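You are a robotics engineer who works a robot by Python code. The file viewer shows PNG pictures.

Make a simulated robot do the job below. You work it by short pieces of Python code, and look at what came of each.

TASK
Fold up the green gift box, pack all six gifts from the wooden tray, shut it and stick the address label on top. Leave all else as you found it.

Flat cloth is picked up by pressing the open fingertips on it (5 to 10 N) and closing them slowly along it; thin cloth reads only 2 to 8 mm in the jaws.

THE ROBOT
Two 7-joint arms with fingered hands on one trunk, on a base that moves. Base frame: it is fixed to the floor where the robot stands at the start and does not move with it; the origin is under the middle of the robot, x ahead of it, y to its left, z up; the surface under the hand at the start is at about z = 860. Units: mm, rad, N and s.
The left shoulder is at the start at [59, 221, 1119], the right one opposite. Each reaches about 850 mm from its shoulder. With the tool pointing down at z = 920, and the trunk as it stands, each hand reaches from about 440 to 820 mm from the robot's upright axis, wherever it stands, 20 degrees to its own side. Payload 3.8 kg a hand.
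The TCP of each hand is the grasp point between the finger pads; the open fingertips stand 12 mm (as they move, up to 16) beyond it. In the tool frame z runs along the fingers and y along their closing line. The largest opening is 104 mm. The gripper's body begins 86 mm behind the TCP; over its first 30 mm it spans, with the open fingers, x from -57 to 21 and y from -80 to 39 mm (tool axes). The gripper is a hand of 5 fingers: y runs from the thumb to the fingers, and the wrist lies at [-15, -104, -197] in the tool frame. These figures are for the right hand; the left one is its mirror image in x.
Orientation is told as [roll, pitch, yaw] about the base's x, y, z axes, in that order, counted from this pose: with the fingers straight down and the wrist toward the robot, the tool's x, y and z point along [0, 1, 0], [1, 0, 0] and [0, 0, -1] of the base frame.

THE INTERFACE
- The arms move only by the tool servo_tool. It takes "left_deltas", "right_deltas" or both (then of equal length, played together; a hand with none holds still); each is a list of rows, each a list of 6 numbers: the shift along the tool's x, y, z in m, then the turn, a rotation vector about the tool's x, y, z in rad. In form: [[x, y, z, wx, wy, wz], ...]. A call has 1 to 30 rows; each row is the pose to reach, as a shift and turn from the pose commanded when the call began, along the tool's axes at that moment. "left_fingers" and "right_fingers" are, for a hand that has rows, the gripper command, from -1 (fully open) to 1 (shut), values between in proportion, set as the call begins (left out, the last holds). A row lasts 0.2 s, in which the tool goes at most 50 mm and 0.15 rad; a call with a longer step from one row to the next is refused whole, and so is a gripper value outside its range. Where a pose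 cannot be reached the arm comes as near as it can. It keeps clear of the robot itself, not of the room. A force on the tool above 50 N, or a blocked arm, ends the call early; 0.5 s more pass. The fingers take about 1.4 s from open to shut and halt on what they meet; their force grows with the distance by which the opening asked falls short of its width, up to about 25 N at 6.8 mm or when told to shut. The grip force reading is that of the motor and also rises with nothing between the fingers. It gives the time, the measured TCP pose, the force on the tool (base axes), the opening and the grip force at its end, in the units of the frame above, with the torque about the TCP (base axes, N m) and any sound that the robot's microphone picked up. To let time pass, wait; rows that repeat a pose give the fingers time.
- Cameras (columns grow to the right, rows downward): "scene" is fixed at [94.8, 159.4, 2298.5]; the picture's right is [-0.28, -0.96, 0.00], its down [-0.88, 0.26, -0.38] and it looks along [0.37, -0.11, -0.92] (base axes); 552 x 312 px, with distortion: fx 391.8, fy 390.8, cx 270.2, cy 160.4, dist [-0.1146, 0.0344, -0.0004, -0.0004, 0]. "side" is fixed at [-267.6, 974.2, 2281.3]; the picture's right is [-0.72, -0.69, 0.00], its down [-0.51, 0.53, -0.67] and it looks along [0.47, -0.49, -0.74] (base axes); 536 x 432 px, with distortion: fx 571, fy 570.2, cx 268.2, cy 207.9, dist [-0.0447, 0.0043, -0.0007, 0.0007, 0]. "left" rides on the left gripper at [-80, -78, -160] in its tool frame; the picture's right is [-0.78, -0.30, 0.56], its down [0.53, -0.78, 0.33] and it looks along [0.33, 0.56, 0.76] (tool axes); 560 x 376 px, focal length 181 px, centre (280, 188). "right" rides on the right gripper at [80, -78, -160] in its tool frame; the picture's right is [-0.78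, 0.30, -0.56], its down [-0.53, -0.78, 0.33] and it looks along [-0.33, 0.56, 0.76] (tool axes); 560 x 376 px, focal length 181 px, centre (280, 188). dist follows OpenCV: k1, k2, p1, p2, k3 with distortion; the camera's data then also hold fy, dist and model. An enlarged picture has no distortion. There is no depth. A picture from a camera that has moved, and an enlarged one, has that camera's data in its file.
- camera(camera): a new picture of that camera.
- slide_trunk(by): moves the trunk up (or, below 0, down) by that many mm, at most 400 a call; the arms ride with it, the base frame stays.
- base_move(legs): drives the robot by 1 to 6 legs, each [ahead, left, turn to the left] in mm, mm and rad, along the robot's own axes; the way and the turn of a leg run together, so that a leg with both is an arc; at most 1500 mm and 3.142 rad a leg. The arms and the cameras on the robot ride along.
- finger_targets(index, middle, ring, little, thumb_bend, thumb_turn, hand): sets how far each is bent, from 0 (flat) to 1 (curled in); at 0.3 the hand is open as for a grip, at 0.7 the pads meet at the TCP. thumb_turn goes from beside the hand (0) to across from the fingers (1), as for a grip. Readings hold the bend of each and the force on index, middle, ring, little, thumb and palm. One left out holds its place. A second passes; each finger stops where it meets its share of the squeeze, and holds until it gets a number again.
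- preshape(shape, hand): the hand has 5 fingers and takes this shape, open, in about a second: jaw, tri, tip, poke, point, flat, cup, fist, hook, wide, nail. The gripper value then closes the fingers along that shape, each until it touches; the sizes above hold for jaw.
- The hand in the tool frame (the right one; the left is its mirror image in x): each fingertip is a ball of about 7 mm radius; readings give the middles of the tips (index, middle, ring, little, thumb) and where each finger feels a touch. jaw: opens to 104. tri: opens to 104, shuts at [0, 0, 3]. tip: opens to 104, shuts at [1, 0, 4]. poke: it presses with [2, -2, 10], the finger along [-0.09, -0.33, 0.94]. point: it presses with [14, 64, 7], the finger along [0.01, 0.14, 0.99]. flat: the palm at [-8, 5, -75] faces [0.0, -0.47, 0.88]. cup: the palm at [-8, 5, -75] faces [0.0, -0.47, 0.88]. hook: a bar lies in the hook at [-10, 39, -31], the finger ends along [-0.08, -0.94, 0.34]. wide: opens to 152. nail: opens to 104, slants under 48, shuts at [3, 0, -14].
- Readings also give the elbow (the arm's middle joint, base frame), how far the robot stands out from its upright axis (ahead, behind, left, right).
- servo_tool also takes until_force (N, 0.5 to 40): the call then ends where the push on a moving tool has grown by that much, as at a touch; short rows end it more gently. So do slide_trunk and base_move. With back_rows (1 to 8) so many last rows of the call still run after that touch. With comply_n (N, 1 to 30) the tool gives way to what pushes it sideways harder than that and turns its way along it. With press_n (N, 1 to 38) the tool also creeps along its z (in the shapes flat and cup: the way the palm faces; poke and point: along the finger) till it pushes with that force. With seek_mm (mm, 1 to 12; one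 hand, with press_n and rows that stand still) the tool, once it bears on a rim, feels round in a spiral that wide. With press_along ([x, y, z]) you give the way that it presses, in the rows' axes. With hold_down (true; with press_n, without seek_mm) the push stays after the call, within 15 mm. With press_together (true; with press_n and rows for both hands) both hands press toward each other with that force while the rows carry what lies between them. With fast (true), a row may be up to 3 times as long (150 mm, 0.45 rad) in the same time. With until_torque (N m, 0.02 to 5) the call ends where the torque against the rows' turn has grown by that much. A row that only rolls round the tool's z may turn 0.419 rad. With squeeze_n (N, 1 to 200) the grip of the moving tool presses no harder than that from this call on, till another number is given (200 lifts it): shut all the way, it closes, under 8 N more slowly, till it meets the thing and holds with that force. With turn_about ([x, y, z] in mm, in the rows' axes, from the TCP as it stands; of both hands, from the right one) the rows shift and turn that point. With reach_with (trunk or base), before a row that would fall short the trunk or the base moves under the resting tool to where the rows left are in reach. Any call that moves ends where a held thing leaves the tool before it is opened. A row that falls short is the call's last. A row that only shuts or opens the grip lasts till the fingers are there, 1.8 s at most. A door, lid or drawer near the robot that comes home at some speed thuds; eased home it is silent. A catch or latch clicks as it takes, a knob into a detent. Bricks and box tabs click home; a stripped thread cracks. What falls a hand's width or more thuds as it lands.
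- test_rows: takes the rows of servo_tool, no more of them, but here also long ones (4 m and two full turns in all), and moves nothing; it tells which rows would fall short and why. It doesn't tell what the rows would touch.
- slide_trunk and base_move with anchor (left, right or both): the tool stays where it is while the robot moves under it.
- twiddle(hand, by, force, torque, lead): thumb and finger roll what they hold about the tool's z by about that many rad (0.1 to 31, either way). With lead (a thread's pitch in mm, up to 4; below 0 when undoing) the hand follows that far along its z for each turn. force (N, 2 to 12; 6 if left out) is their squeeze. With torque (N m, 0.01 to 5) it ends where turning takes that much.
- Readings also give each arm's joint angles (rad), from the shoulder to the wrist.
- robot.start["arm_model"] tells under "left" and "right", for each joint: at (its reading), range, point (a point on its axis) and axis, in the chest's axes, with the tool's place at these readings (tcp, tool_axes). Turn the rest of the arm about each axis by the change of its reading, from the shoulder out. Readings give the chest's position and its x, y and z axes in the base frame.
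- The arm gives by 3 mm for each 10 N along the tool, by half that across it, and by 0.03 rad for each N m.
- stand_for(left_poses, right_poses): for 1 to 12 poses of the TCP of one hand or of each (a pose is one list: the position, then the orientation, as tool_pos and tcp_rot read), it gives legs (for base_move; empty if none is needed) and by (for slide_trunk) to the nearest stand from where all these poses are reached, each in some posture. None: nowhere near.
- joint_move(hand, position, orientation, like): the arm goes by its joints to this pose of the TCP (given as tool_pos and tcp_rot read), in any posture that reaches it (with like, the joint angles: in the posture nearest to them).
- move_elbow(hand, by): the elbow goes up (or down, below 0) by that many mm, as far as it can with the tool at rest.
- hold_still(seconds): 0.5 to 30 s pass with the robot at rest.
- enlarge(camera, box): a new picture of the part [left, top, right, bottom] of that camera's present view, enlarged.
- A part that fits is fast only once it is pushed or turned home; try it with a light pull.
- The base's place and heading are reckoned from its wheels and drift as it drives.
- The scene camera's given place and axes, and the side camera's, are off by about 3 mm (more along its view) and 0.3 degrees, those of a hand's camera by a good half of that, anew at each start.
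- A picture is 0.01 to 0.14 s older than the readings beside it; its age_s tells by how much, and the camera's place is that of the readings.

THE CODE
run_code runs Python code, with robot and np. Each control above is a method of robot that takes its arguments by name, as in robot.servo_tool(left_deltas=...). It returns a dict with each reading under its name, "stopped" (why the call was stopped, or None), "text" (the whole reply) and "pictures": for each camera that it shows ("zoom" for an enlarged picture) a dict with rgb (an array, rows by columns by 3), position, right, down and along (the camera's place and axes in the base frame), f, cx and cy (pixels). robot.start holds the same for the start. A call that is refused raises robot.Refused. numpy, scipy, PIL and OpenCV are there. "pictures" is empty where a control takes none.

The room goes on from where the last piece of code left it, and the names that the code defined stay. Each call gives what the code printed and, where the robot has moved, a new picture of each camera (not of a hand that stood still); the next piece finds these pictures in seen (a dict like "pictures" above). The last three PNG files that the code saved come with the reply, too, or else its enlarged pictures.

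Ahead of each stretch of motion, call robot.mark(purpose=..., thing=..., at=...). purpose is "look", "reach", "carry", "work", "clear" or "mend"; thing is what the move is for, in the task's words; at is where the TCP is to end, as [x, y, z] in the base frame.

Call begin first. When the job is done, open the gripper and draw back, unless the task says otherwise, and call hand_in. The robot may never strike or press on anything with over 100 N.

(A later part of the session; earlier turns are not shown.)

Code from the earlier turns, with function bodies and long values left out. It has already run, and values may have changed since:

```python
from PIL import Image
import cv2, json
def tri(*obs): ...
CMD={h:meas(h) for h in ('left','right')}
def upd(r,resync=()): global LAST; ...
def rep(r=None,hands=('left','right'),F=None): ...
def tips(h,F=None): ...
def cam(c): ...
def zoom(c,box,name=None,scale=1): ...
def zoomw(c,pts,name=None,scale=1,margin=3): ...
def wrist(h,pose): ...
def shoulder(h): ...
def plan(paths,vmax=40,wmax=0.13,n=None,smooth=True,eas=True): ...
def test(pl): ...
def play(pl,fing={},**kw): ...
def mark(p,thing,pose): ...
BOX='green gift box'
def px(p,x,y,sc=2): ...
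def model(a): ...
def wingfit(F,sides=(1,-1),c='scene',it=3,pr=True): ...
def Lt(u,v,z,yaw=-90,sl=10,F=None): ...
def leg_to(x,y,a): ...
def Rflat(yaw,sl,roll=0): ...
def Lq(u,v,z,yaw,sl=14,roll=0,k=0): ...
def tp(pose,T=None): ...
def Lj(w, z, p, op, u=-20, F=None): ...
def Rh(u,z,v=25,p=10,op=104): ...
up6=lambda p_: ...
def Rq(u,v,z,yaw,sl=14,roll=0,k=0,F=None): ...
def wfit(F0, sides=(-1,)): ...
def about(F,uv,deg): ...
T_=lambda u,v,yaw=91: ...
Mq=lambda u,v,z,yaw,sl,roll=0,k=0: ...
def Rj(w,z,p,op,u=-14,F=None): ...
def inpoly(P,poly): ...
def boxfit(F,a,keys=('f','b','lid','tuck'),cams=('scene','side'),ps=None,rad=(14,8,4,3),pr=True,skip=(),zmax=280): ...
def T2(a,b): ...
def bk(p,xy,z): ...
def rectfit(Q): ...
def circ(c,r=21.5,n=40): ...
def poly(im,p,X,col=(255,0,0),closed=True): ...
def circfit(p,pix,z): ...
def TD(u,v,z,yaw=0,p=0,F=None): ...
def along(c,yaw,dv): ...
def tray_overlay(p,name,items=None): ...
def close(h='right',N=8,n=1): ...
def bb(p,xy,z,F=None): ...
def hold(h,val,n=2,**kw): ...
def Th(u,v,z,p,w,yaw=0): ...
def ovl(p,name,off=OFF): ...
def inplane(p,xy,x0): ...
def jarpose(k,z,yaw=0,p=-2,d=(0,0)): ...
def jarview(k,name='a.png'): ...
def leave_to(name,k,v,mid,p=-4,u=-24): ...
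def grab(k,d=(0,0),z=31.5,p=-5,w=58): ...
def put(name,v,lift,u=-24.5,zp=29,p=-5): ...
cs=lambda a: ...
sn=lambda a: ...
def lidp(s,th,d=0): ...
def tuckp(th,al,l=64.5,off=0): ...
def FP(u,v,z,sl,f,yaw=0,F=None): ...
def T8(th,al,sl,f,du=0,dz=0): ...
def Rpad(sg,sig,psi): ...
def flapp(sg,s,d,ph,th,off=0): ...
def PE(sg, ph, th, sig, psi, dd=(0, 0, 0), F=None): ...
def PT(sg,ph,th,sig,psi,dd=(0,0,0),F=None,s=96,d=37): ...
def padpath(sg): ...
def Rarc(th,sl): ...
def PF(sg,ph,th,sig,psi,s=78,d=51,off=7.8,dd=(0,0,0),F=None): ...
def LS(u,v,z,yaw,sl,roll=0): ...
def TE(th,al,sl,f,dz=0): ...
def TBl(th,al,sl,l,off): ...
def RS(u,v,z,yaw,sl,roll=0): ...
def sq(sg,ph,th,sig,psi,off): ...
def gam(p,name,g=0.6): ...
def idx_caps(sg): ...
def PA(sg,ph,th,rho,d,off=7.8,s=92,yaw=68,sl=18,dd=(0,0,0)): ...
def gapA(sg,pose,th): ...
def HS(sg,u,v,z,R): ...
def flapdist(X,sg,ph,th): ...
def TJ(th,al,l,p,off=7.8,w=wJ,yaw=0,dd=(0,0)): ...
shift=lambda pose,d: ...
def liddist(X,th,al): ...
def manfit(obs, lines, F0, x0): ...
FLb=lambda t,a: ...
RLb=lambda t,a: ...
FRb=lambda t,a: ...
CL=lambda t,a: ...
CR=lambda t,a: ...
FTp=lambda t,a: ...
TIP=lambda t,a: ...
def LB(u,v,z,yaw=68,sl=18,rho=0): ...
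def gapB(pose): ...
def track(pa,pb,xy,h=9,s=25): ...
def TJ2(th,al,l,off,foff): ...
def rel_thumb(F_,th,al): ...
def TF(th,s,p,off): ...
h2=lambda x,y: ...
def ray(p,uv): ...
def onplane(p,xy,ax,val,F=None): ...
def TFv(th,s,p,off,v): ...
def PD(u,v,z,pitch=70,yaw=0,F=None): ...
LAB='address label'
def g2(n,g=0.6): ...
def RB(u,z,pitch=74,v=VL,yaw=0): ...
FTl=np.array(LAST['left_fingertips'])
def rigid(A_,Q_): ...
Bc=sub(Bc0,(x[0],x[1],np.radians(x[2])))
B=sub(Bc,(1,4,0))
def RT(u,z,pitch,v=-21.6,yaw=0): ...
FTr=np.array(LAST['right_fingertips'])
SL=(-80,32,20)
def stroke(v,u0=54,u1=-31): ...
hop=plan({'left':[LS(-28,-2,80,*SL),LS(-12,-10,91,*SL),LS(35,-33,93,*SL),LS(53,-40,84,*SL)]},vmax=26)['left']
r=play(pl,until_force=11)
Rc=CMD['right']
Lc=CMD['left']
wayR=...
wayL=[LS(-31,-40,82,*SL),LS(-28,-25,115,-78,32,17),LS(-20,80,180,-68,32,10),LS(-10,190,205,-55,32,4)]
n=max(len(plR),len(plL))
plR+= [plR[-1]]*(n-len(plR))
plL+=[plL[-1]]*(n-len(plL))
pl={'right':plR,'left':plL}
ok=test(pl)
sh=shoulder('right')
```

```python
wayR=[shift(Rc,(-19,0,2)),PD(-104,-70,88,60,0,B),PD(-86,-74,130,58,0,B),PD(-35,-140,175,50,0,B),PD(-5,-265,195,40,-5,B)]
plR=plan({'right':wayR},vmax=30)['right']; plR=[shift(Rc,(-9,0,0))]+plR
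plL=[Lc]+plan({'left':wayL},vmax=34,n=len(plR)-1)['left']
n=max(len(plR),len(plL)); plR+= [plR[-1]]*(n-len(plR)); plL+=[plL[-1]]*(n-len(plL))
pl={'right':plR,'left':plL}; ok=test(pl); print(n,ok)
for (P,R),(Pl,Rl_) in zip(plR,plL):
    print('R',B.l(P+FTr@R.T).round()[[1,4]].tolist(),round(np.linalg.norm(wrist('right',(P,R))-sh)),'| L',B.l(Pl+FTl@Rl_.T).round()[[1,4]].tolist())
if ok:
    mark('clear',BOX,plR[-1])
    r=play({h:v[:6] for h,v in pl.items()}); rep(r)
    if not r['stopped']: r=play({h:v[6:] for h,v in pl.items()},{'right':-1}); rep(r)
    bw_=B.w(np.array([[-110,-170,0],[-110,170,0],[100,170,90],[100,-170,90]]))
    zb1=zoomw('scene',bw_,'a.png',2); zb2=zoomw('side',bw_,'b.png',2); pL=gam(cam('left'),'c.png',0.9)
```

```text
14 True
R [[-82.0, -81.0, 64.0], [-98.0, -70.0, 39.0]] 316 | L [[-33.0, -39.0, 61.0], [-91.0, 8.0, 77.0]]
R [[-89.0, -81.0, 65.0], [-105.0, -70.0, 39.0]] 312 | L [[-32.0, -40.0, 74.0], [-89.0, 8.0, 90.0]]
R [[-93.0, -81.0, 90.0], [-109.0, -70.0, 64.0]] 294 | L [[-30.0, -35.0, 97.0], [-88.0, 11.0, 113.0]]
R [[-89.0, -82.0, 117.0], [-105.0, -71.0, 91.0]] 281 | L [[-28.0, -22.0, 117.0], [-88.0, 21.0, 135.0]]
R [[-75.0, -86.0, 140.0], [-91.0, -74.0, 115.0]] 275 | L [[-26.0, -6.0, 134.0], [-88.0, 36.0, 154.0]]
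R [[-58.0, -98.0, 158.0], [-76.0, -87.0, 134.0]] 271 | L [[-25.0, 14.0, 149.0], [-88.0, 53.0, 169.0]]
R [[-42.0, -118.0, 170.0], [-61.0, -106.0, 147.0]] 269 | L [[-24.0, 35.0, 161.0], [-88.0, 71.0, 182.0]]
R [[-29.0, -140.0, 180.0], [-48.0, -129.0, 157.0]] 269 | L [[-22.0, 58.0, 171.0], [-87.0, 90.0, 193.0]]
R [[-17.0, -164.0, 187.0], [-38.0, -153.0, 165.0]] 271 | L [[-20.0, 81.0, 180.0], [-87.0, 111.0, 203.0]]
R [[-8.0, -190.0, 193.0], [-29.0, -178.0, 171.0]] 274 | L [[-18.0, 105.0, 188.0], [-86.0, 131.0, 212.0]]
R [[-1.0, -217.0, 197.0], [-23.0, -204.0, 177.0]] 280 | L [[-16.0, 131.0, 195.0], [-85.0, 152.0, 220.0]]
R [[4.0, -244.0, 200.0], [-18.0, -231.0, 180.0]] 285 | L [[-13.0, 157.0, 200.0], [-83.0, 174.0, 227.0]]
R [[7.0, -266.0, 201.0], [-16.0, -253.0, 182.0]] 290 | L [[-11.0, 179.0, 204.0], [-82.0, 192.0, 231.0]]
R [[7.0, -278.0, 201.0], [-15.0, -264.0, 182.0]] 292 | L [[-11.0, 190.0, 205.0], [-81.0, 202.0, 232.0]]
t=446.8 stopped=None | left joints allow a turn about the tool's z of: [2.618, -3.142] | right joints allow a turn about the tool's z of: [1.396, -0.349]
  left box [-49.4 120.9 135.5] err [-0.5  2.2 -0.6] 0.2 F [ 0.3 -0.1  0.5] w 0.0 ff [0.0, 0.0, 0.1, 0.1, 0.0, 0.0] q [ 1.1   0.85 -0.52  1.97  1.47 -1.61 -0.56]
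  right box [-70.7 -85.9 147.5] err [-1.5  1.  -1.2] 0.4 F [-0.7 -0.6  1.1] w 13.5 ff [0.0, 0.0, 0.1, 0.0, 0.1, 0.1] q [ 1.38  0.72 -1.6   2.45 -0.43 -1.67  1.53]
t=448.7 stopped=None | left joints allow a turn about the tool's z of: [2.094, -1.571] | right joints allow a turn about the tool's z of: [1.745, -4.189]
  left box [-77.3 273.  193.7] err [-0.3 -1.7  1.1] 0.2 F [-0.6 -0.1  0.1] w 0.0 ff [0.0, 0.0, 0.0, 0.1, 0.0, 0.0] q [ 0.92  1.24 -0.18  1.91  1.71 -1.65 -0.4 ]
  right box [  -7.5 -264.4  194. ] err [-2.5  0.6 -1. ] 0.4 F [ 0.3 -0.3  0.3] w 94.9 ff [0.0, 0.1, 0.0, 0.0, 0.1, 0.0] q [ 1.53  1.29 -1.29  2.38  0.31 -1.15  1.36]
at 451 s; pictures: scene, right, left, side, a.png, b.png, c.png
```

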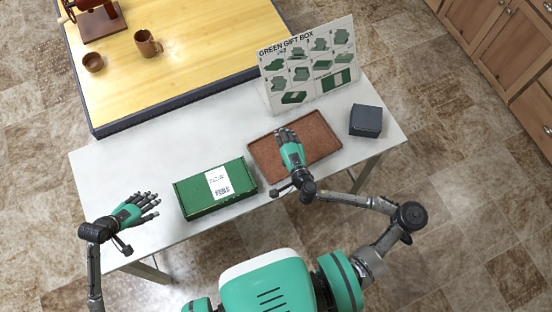

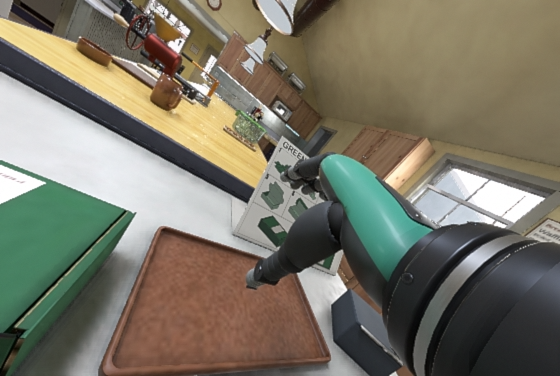

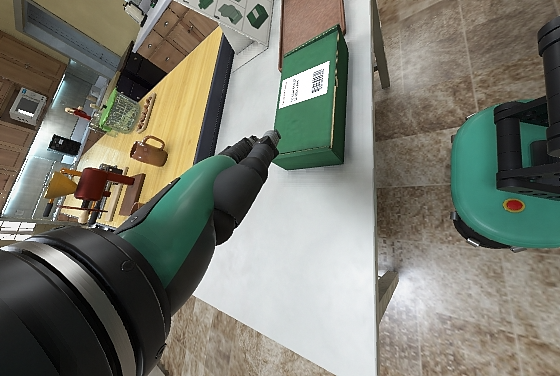

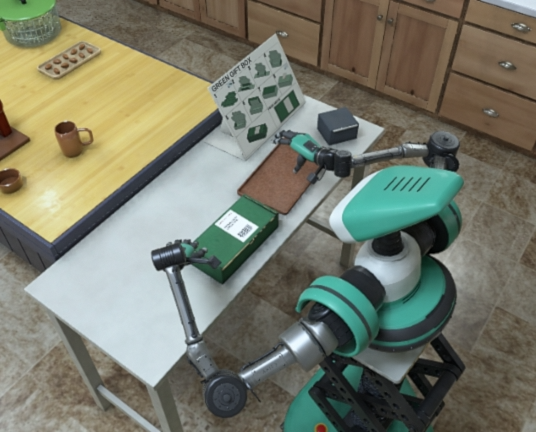

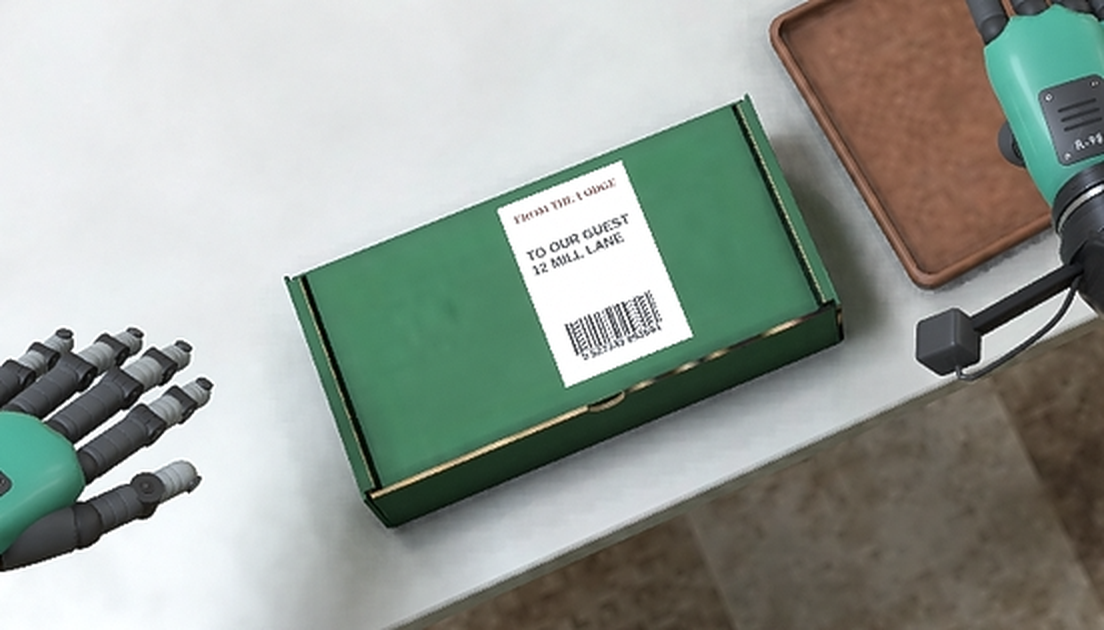

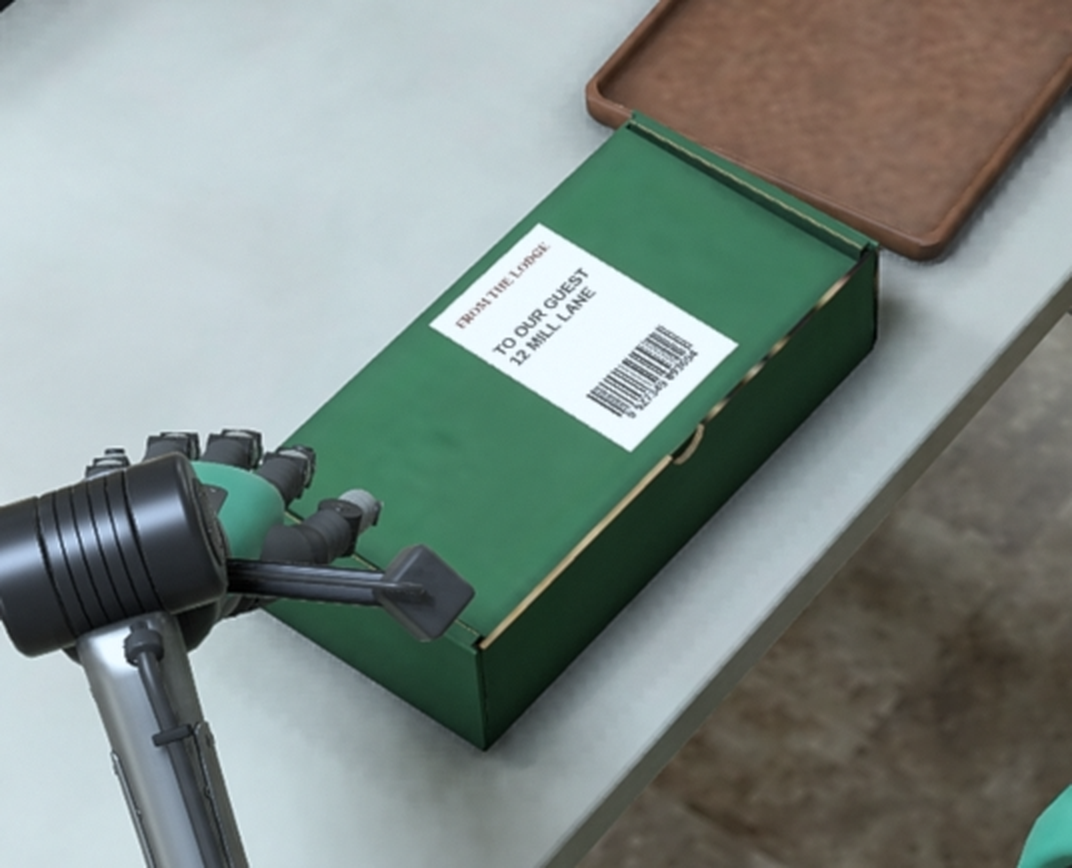

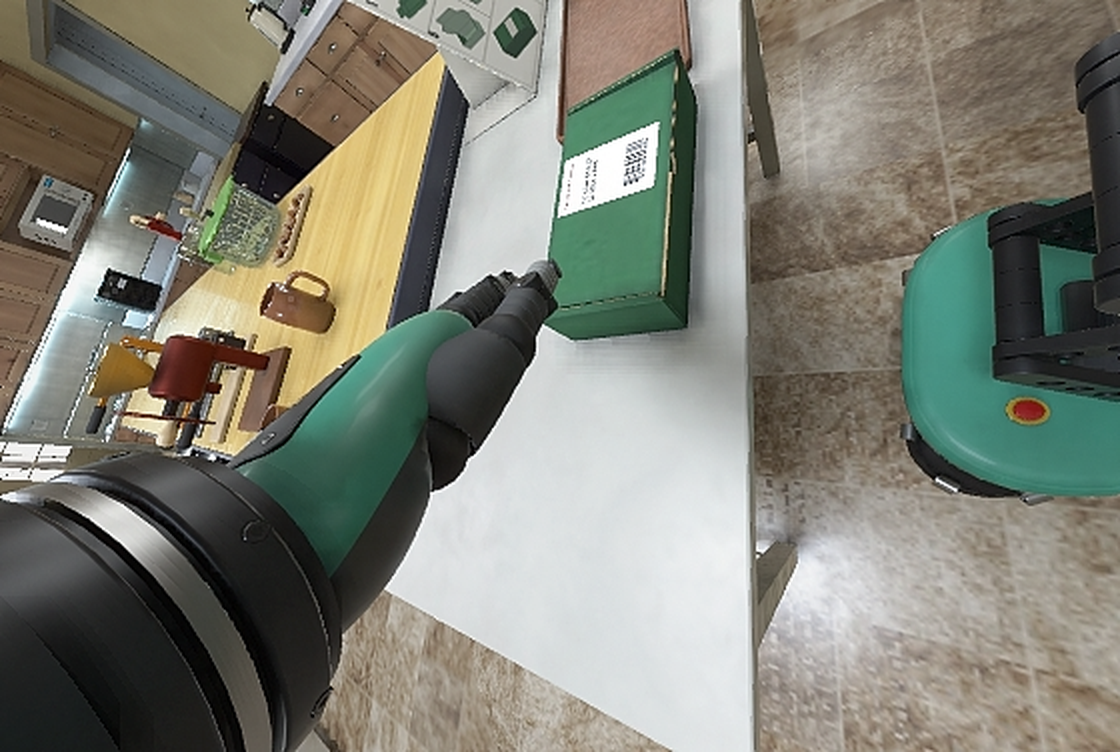

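```python
r=upd(robot.hold_still(seconds=4)); print(r['text'].split('\n')[0],[l for l in r['text'].split('\n') if 'sound' in l])
zb1n=zoomw('scene',bw_); print('change in the box picture',np.abs(cv2.GaussianBlur(zb1n['rgb'].astype(float),(0,0),1.5)-cv2.GaussianBlur(zb1['rgb'].astype(float),(0,0),1.5)).max().round(1))
Q=[]
for nm,a_,b_ in (('FL',(497,209),(429,325)),('FR',(622,160),(540,223)),('NR',(692,336),(738,345)),('NL',(565,388),(632,451))):
    X,res=tri(px(zb1,*a_),px(zb2,*b_)); Q.append(Bc.l(X)); print(nm,Bc.l(X).round(1),res)
print('centre',np.mean(Q,0).round(1))
zl=zoom('left',[262,15,372,180],'a.png',2)
zr=zoom('right',[0,150,150,376],'b.png',2)
s0=robot.start['pictures']['scene']['rgb']; s1=cam('scene')['rgb']
Image.fromarray(np.vstack([s0,s1])).resize((1104,1248),Image.LANCZOS).save('c.png')
```

```text
t: 457.2 []
change in the box picture 12.3
FL [58.1 16.7 74.9] [0. 0.]
FR [ 57.8 -60.3  74.4] [0.2 0.2]
NR [-56.9 -58.4  71.2] [0. 0.]
NL [-57.7  18.2  73.3] [0.1 0.1]
centre [  0.3 -20.9  73.4]
at 460 s; pictures: scene, side, a.png, b.png, c.png
```

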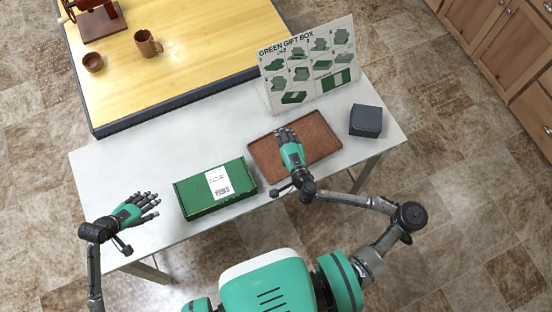

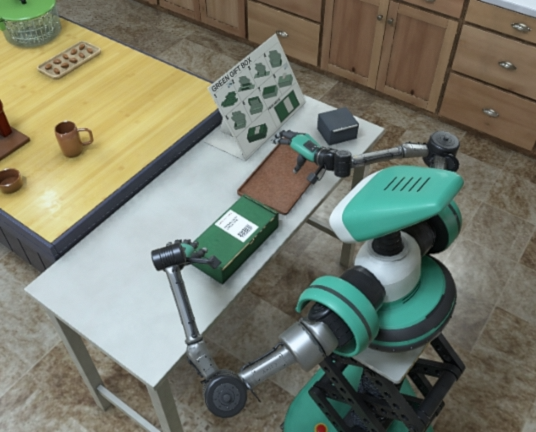

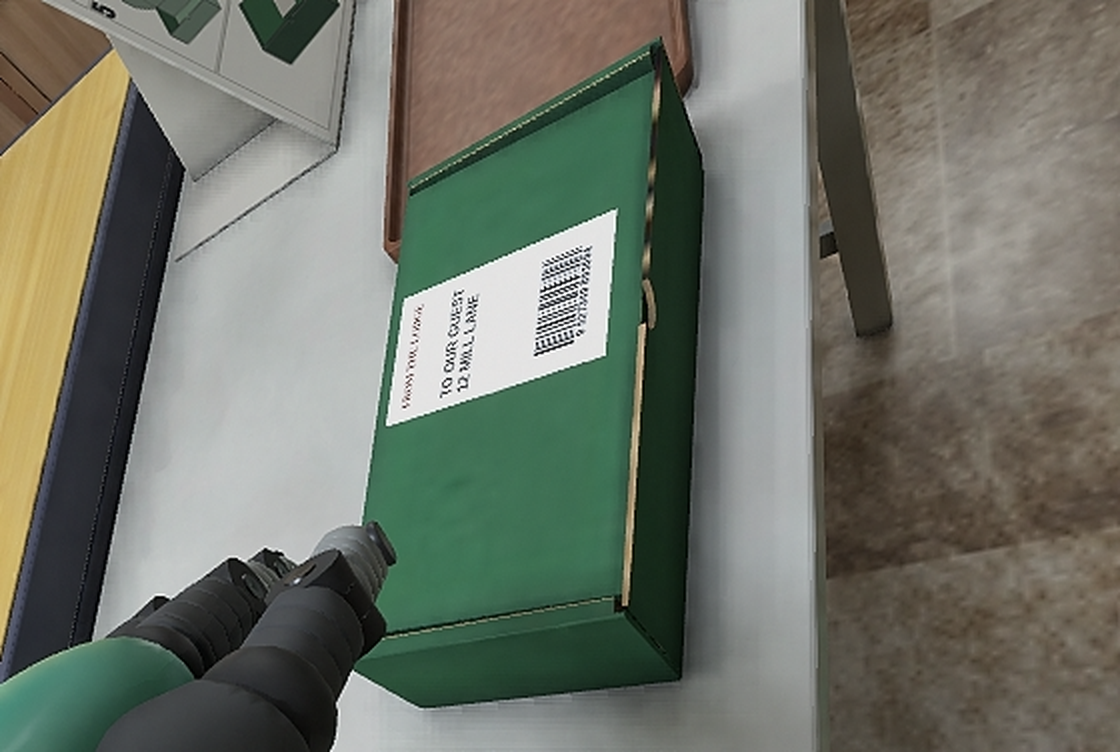

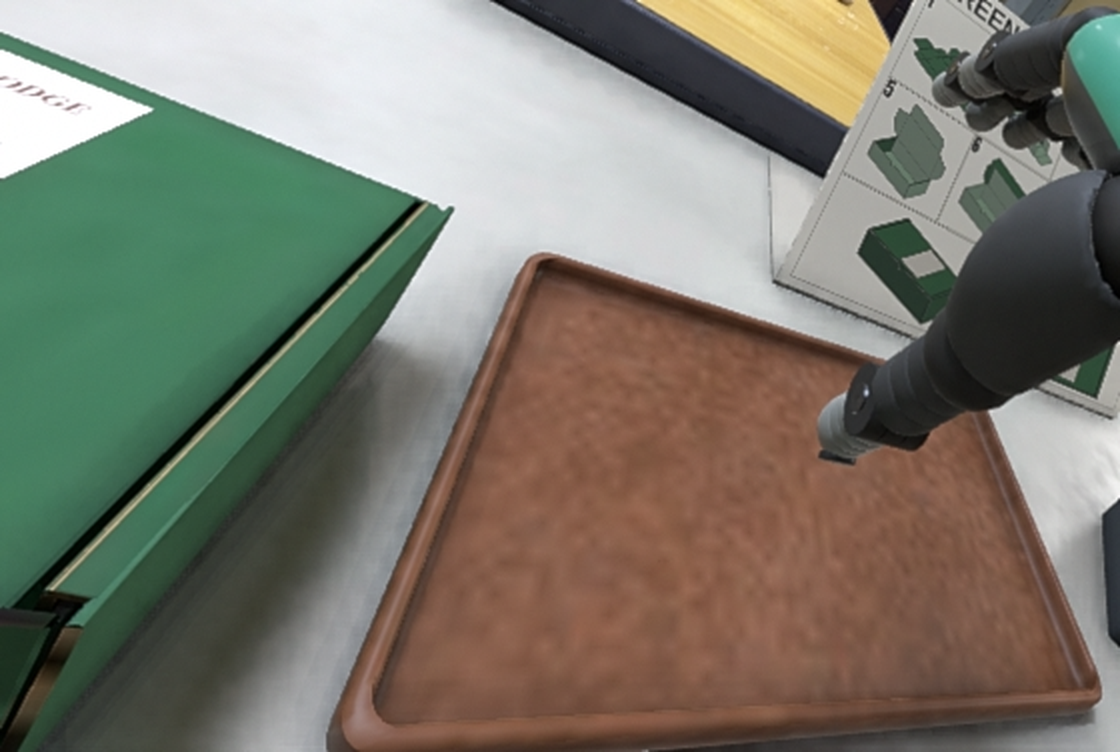

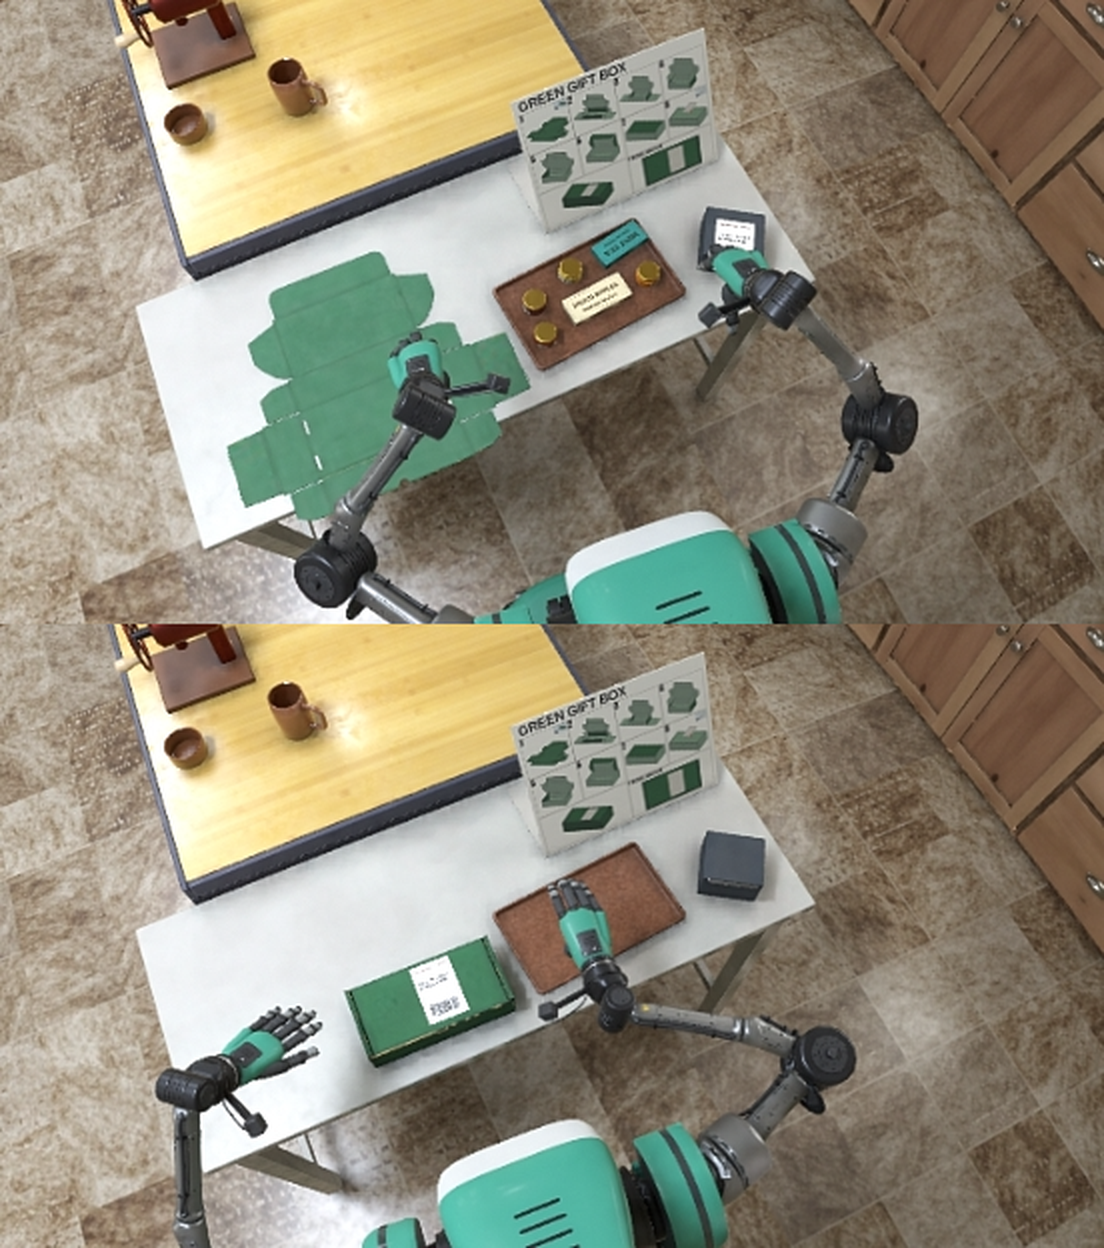

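Request:
hand_in()

```text
Handed in.
```

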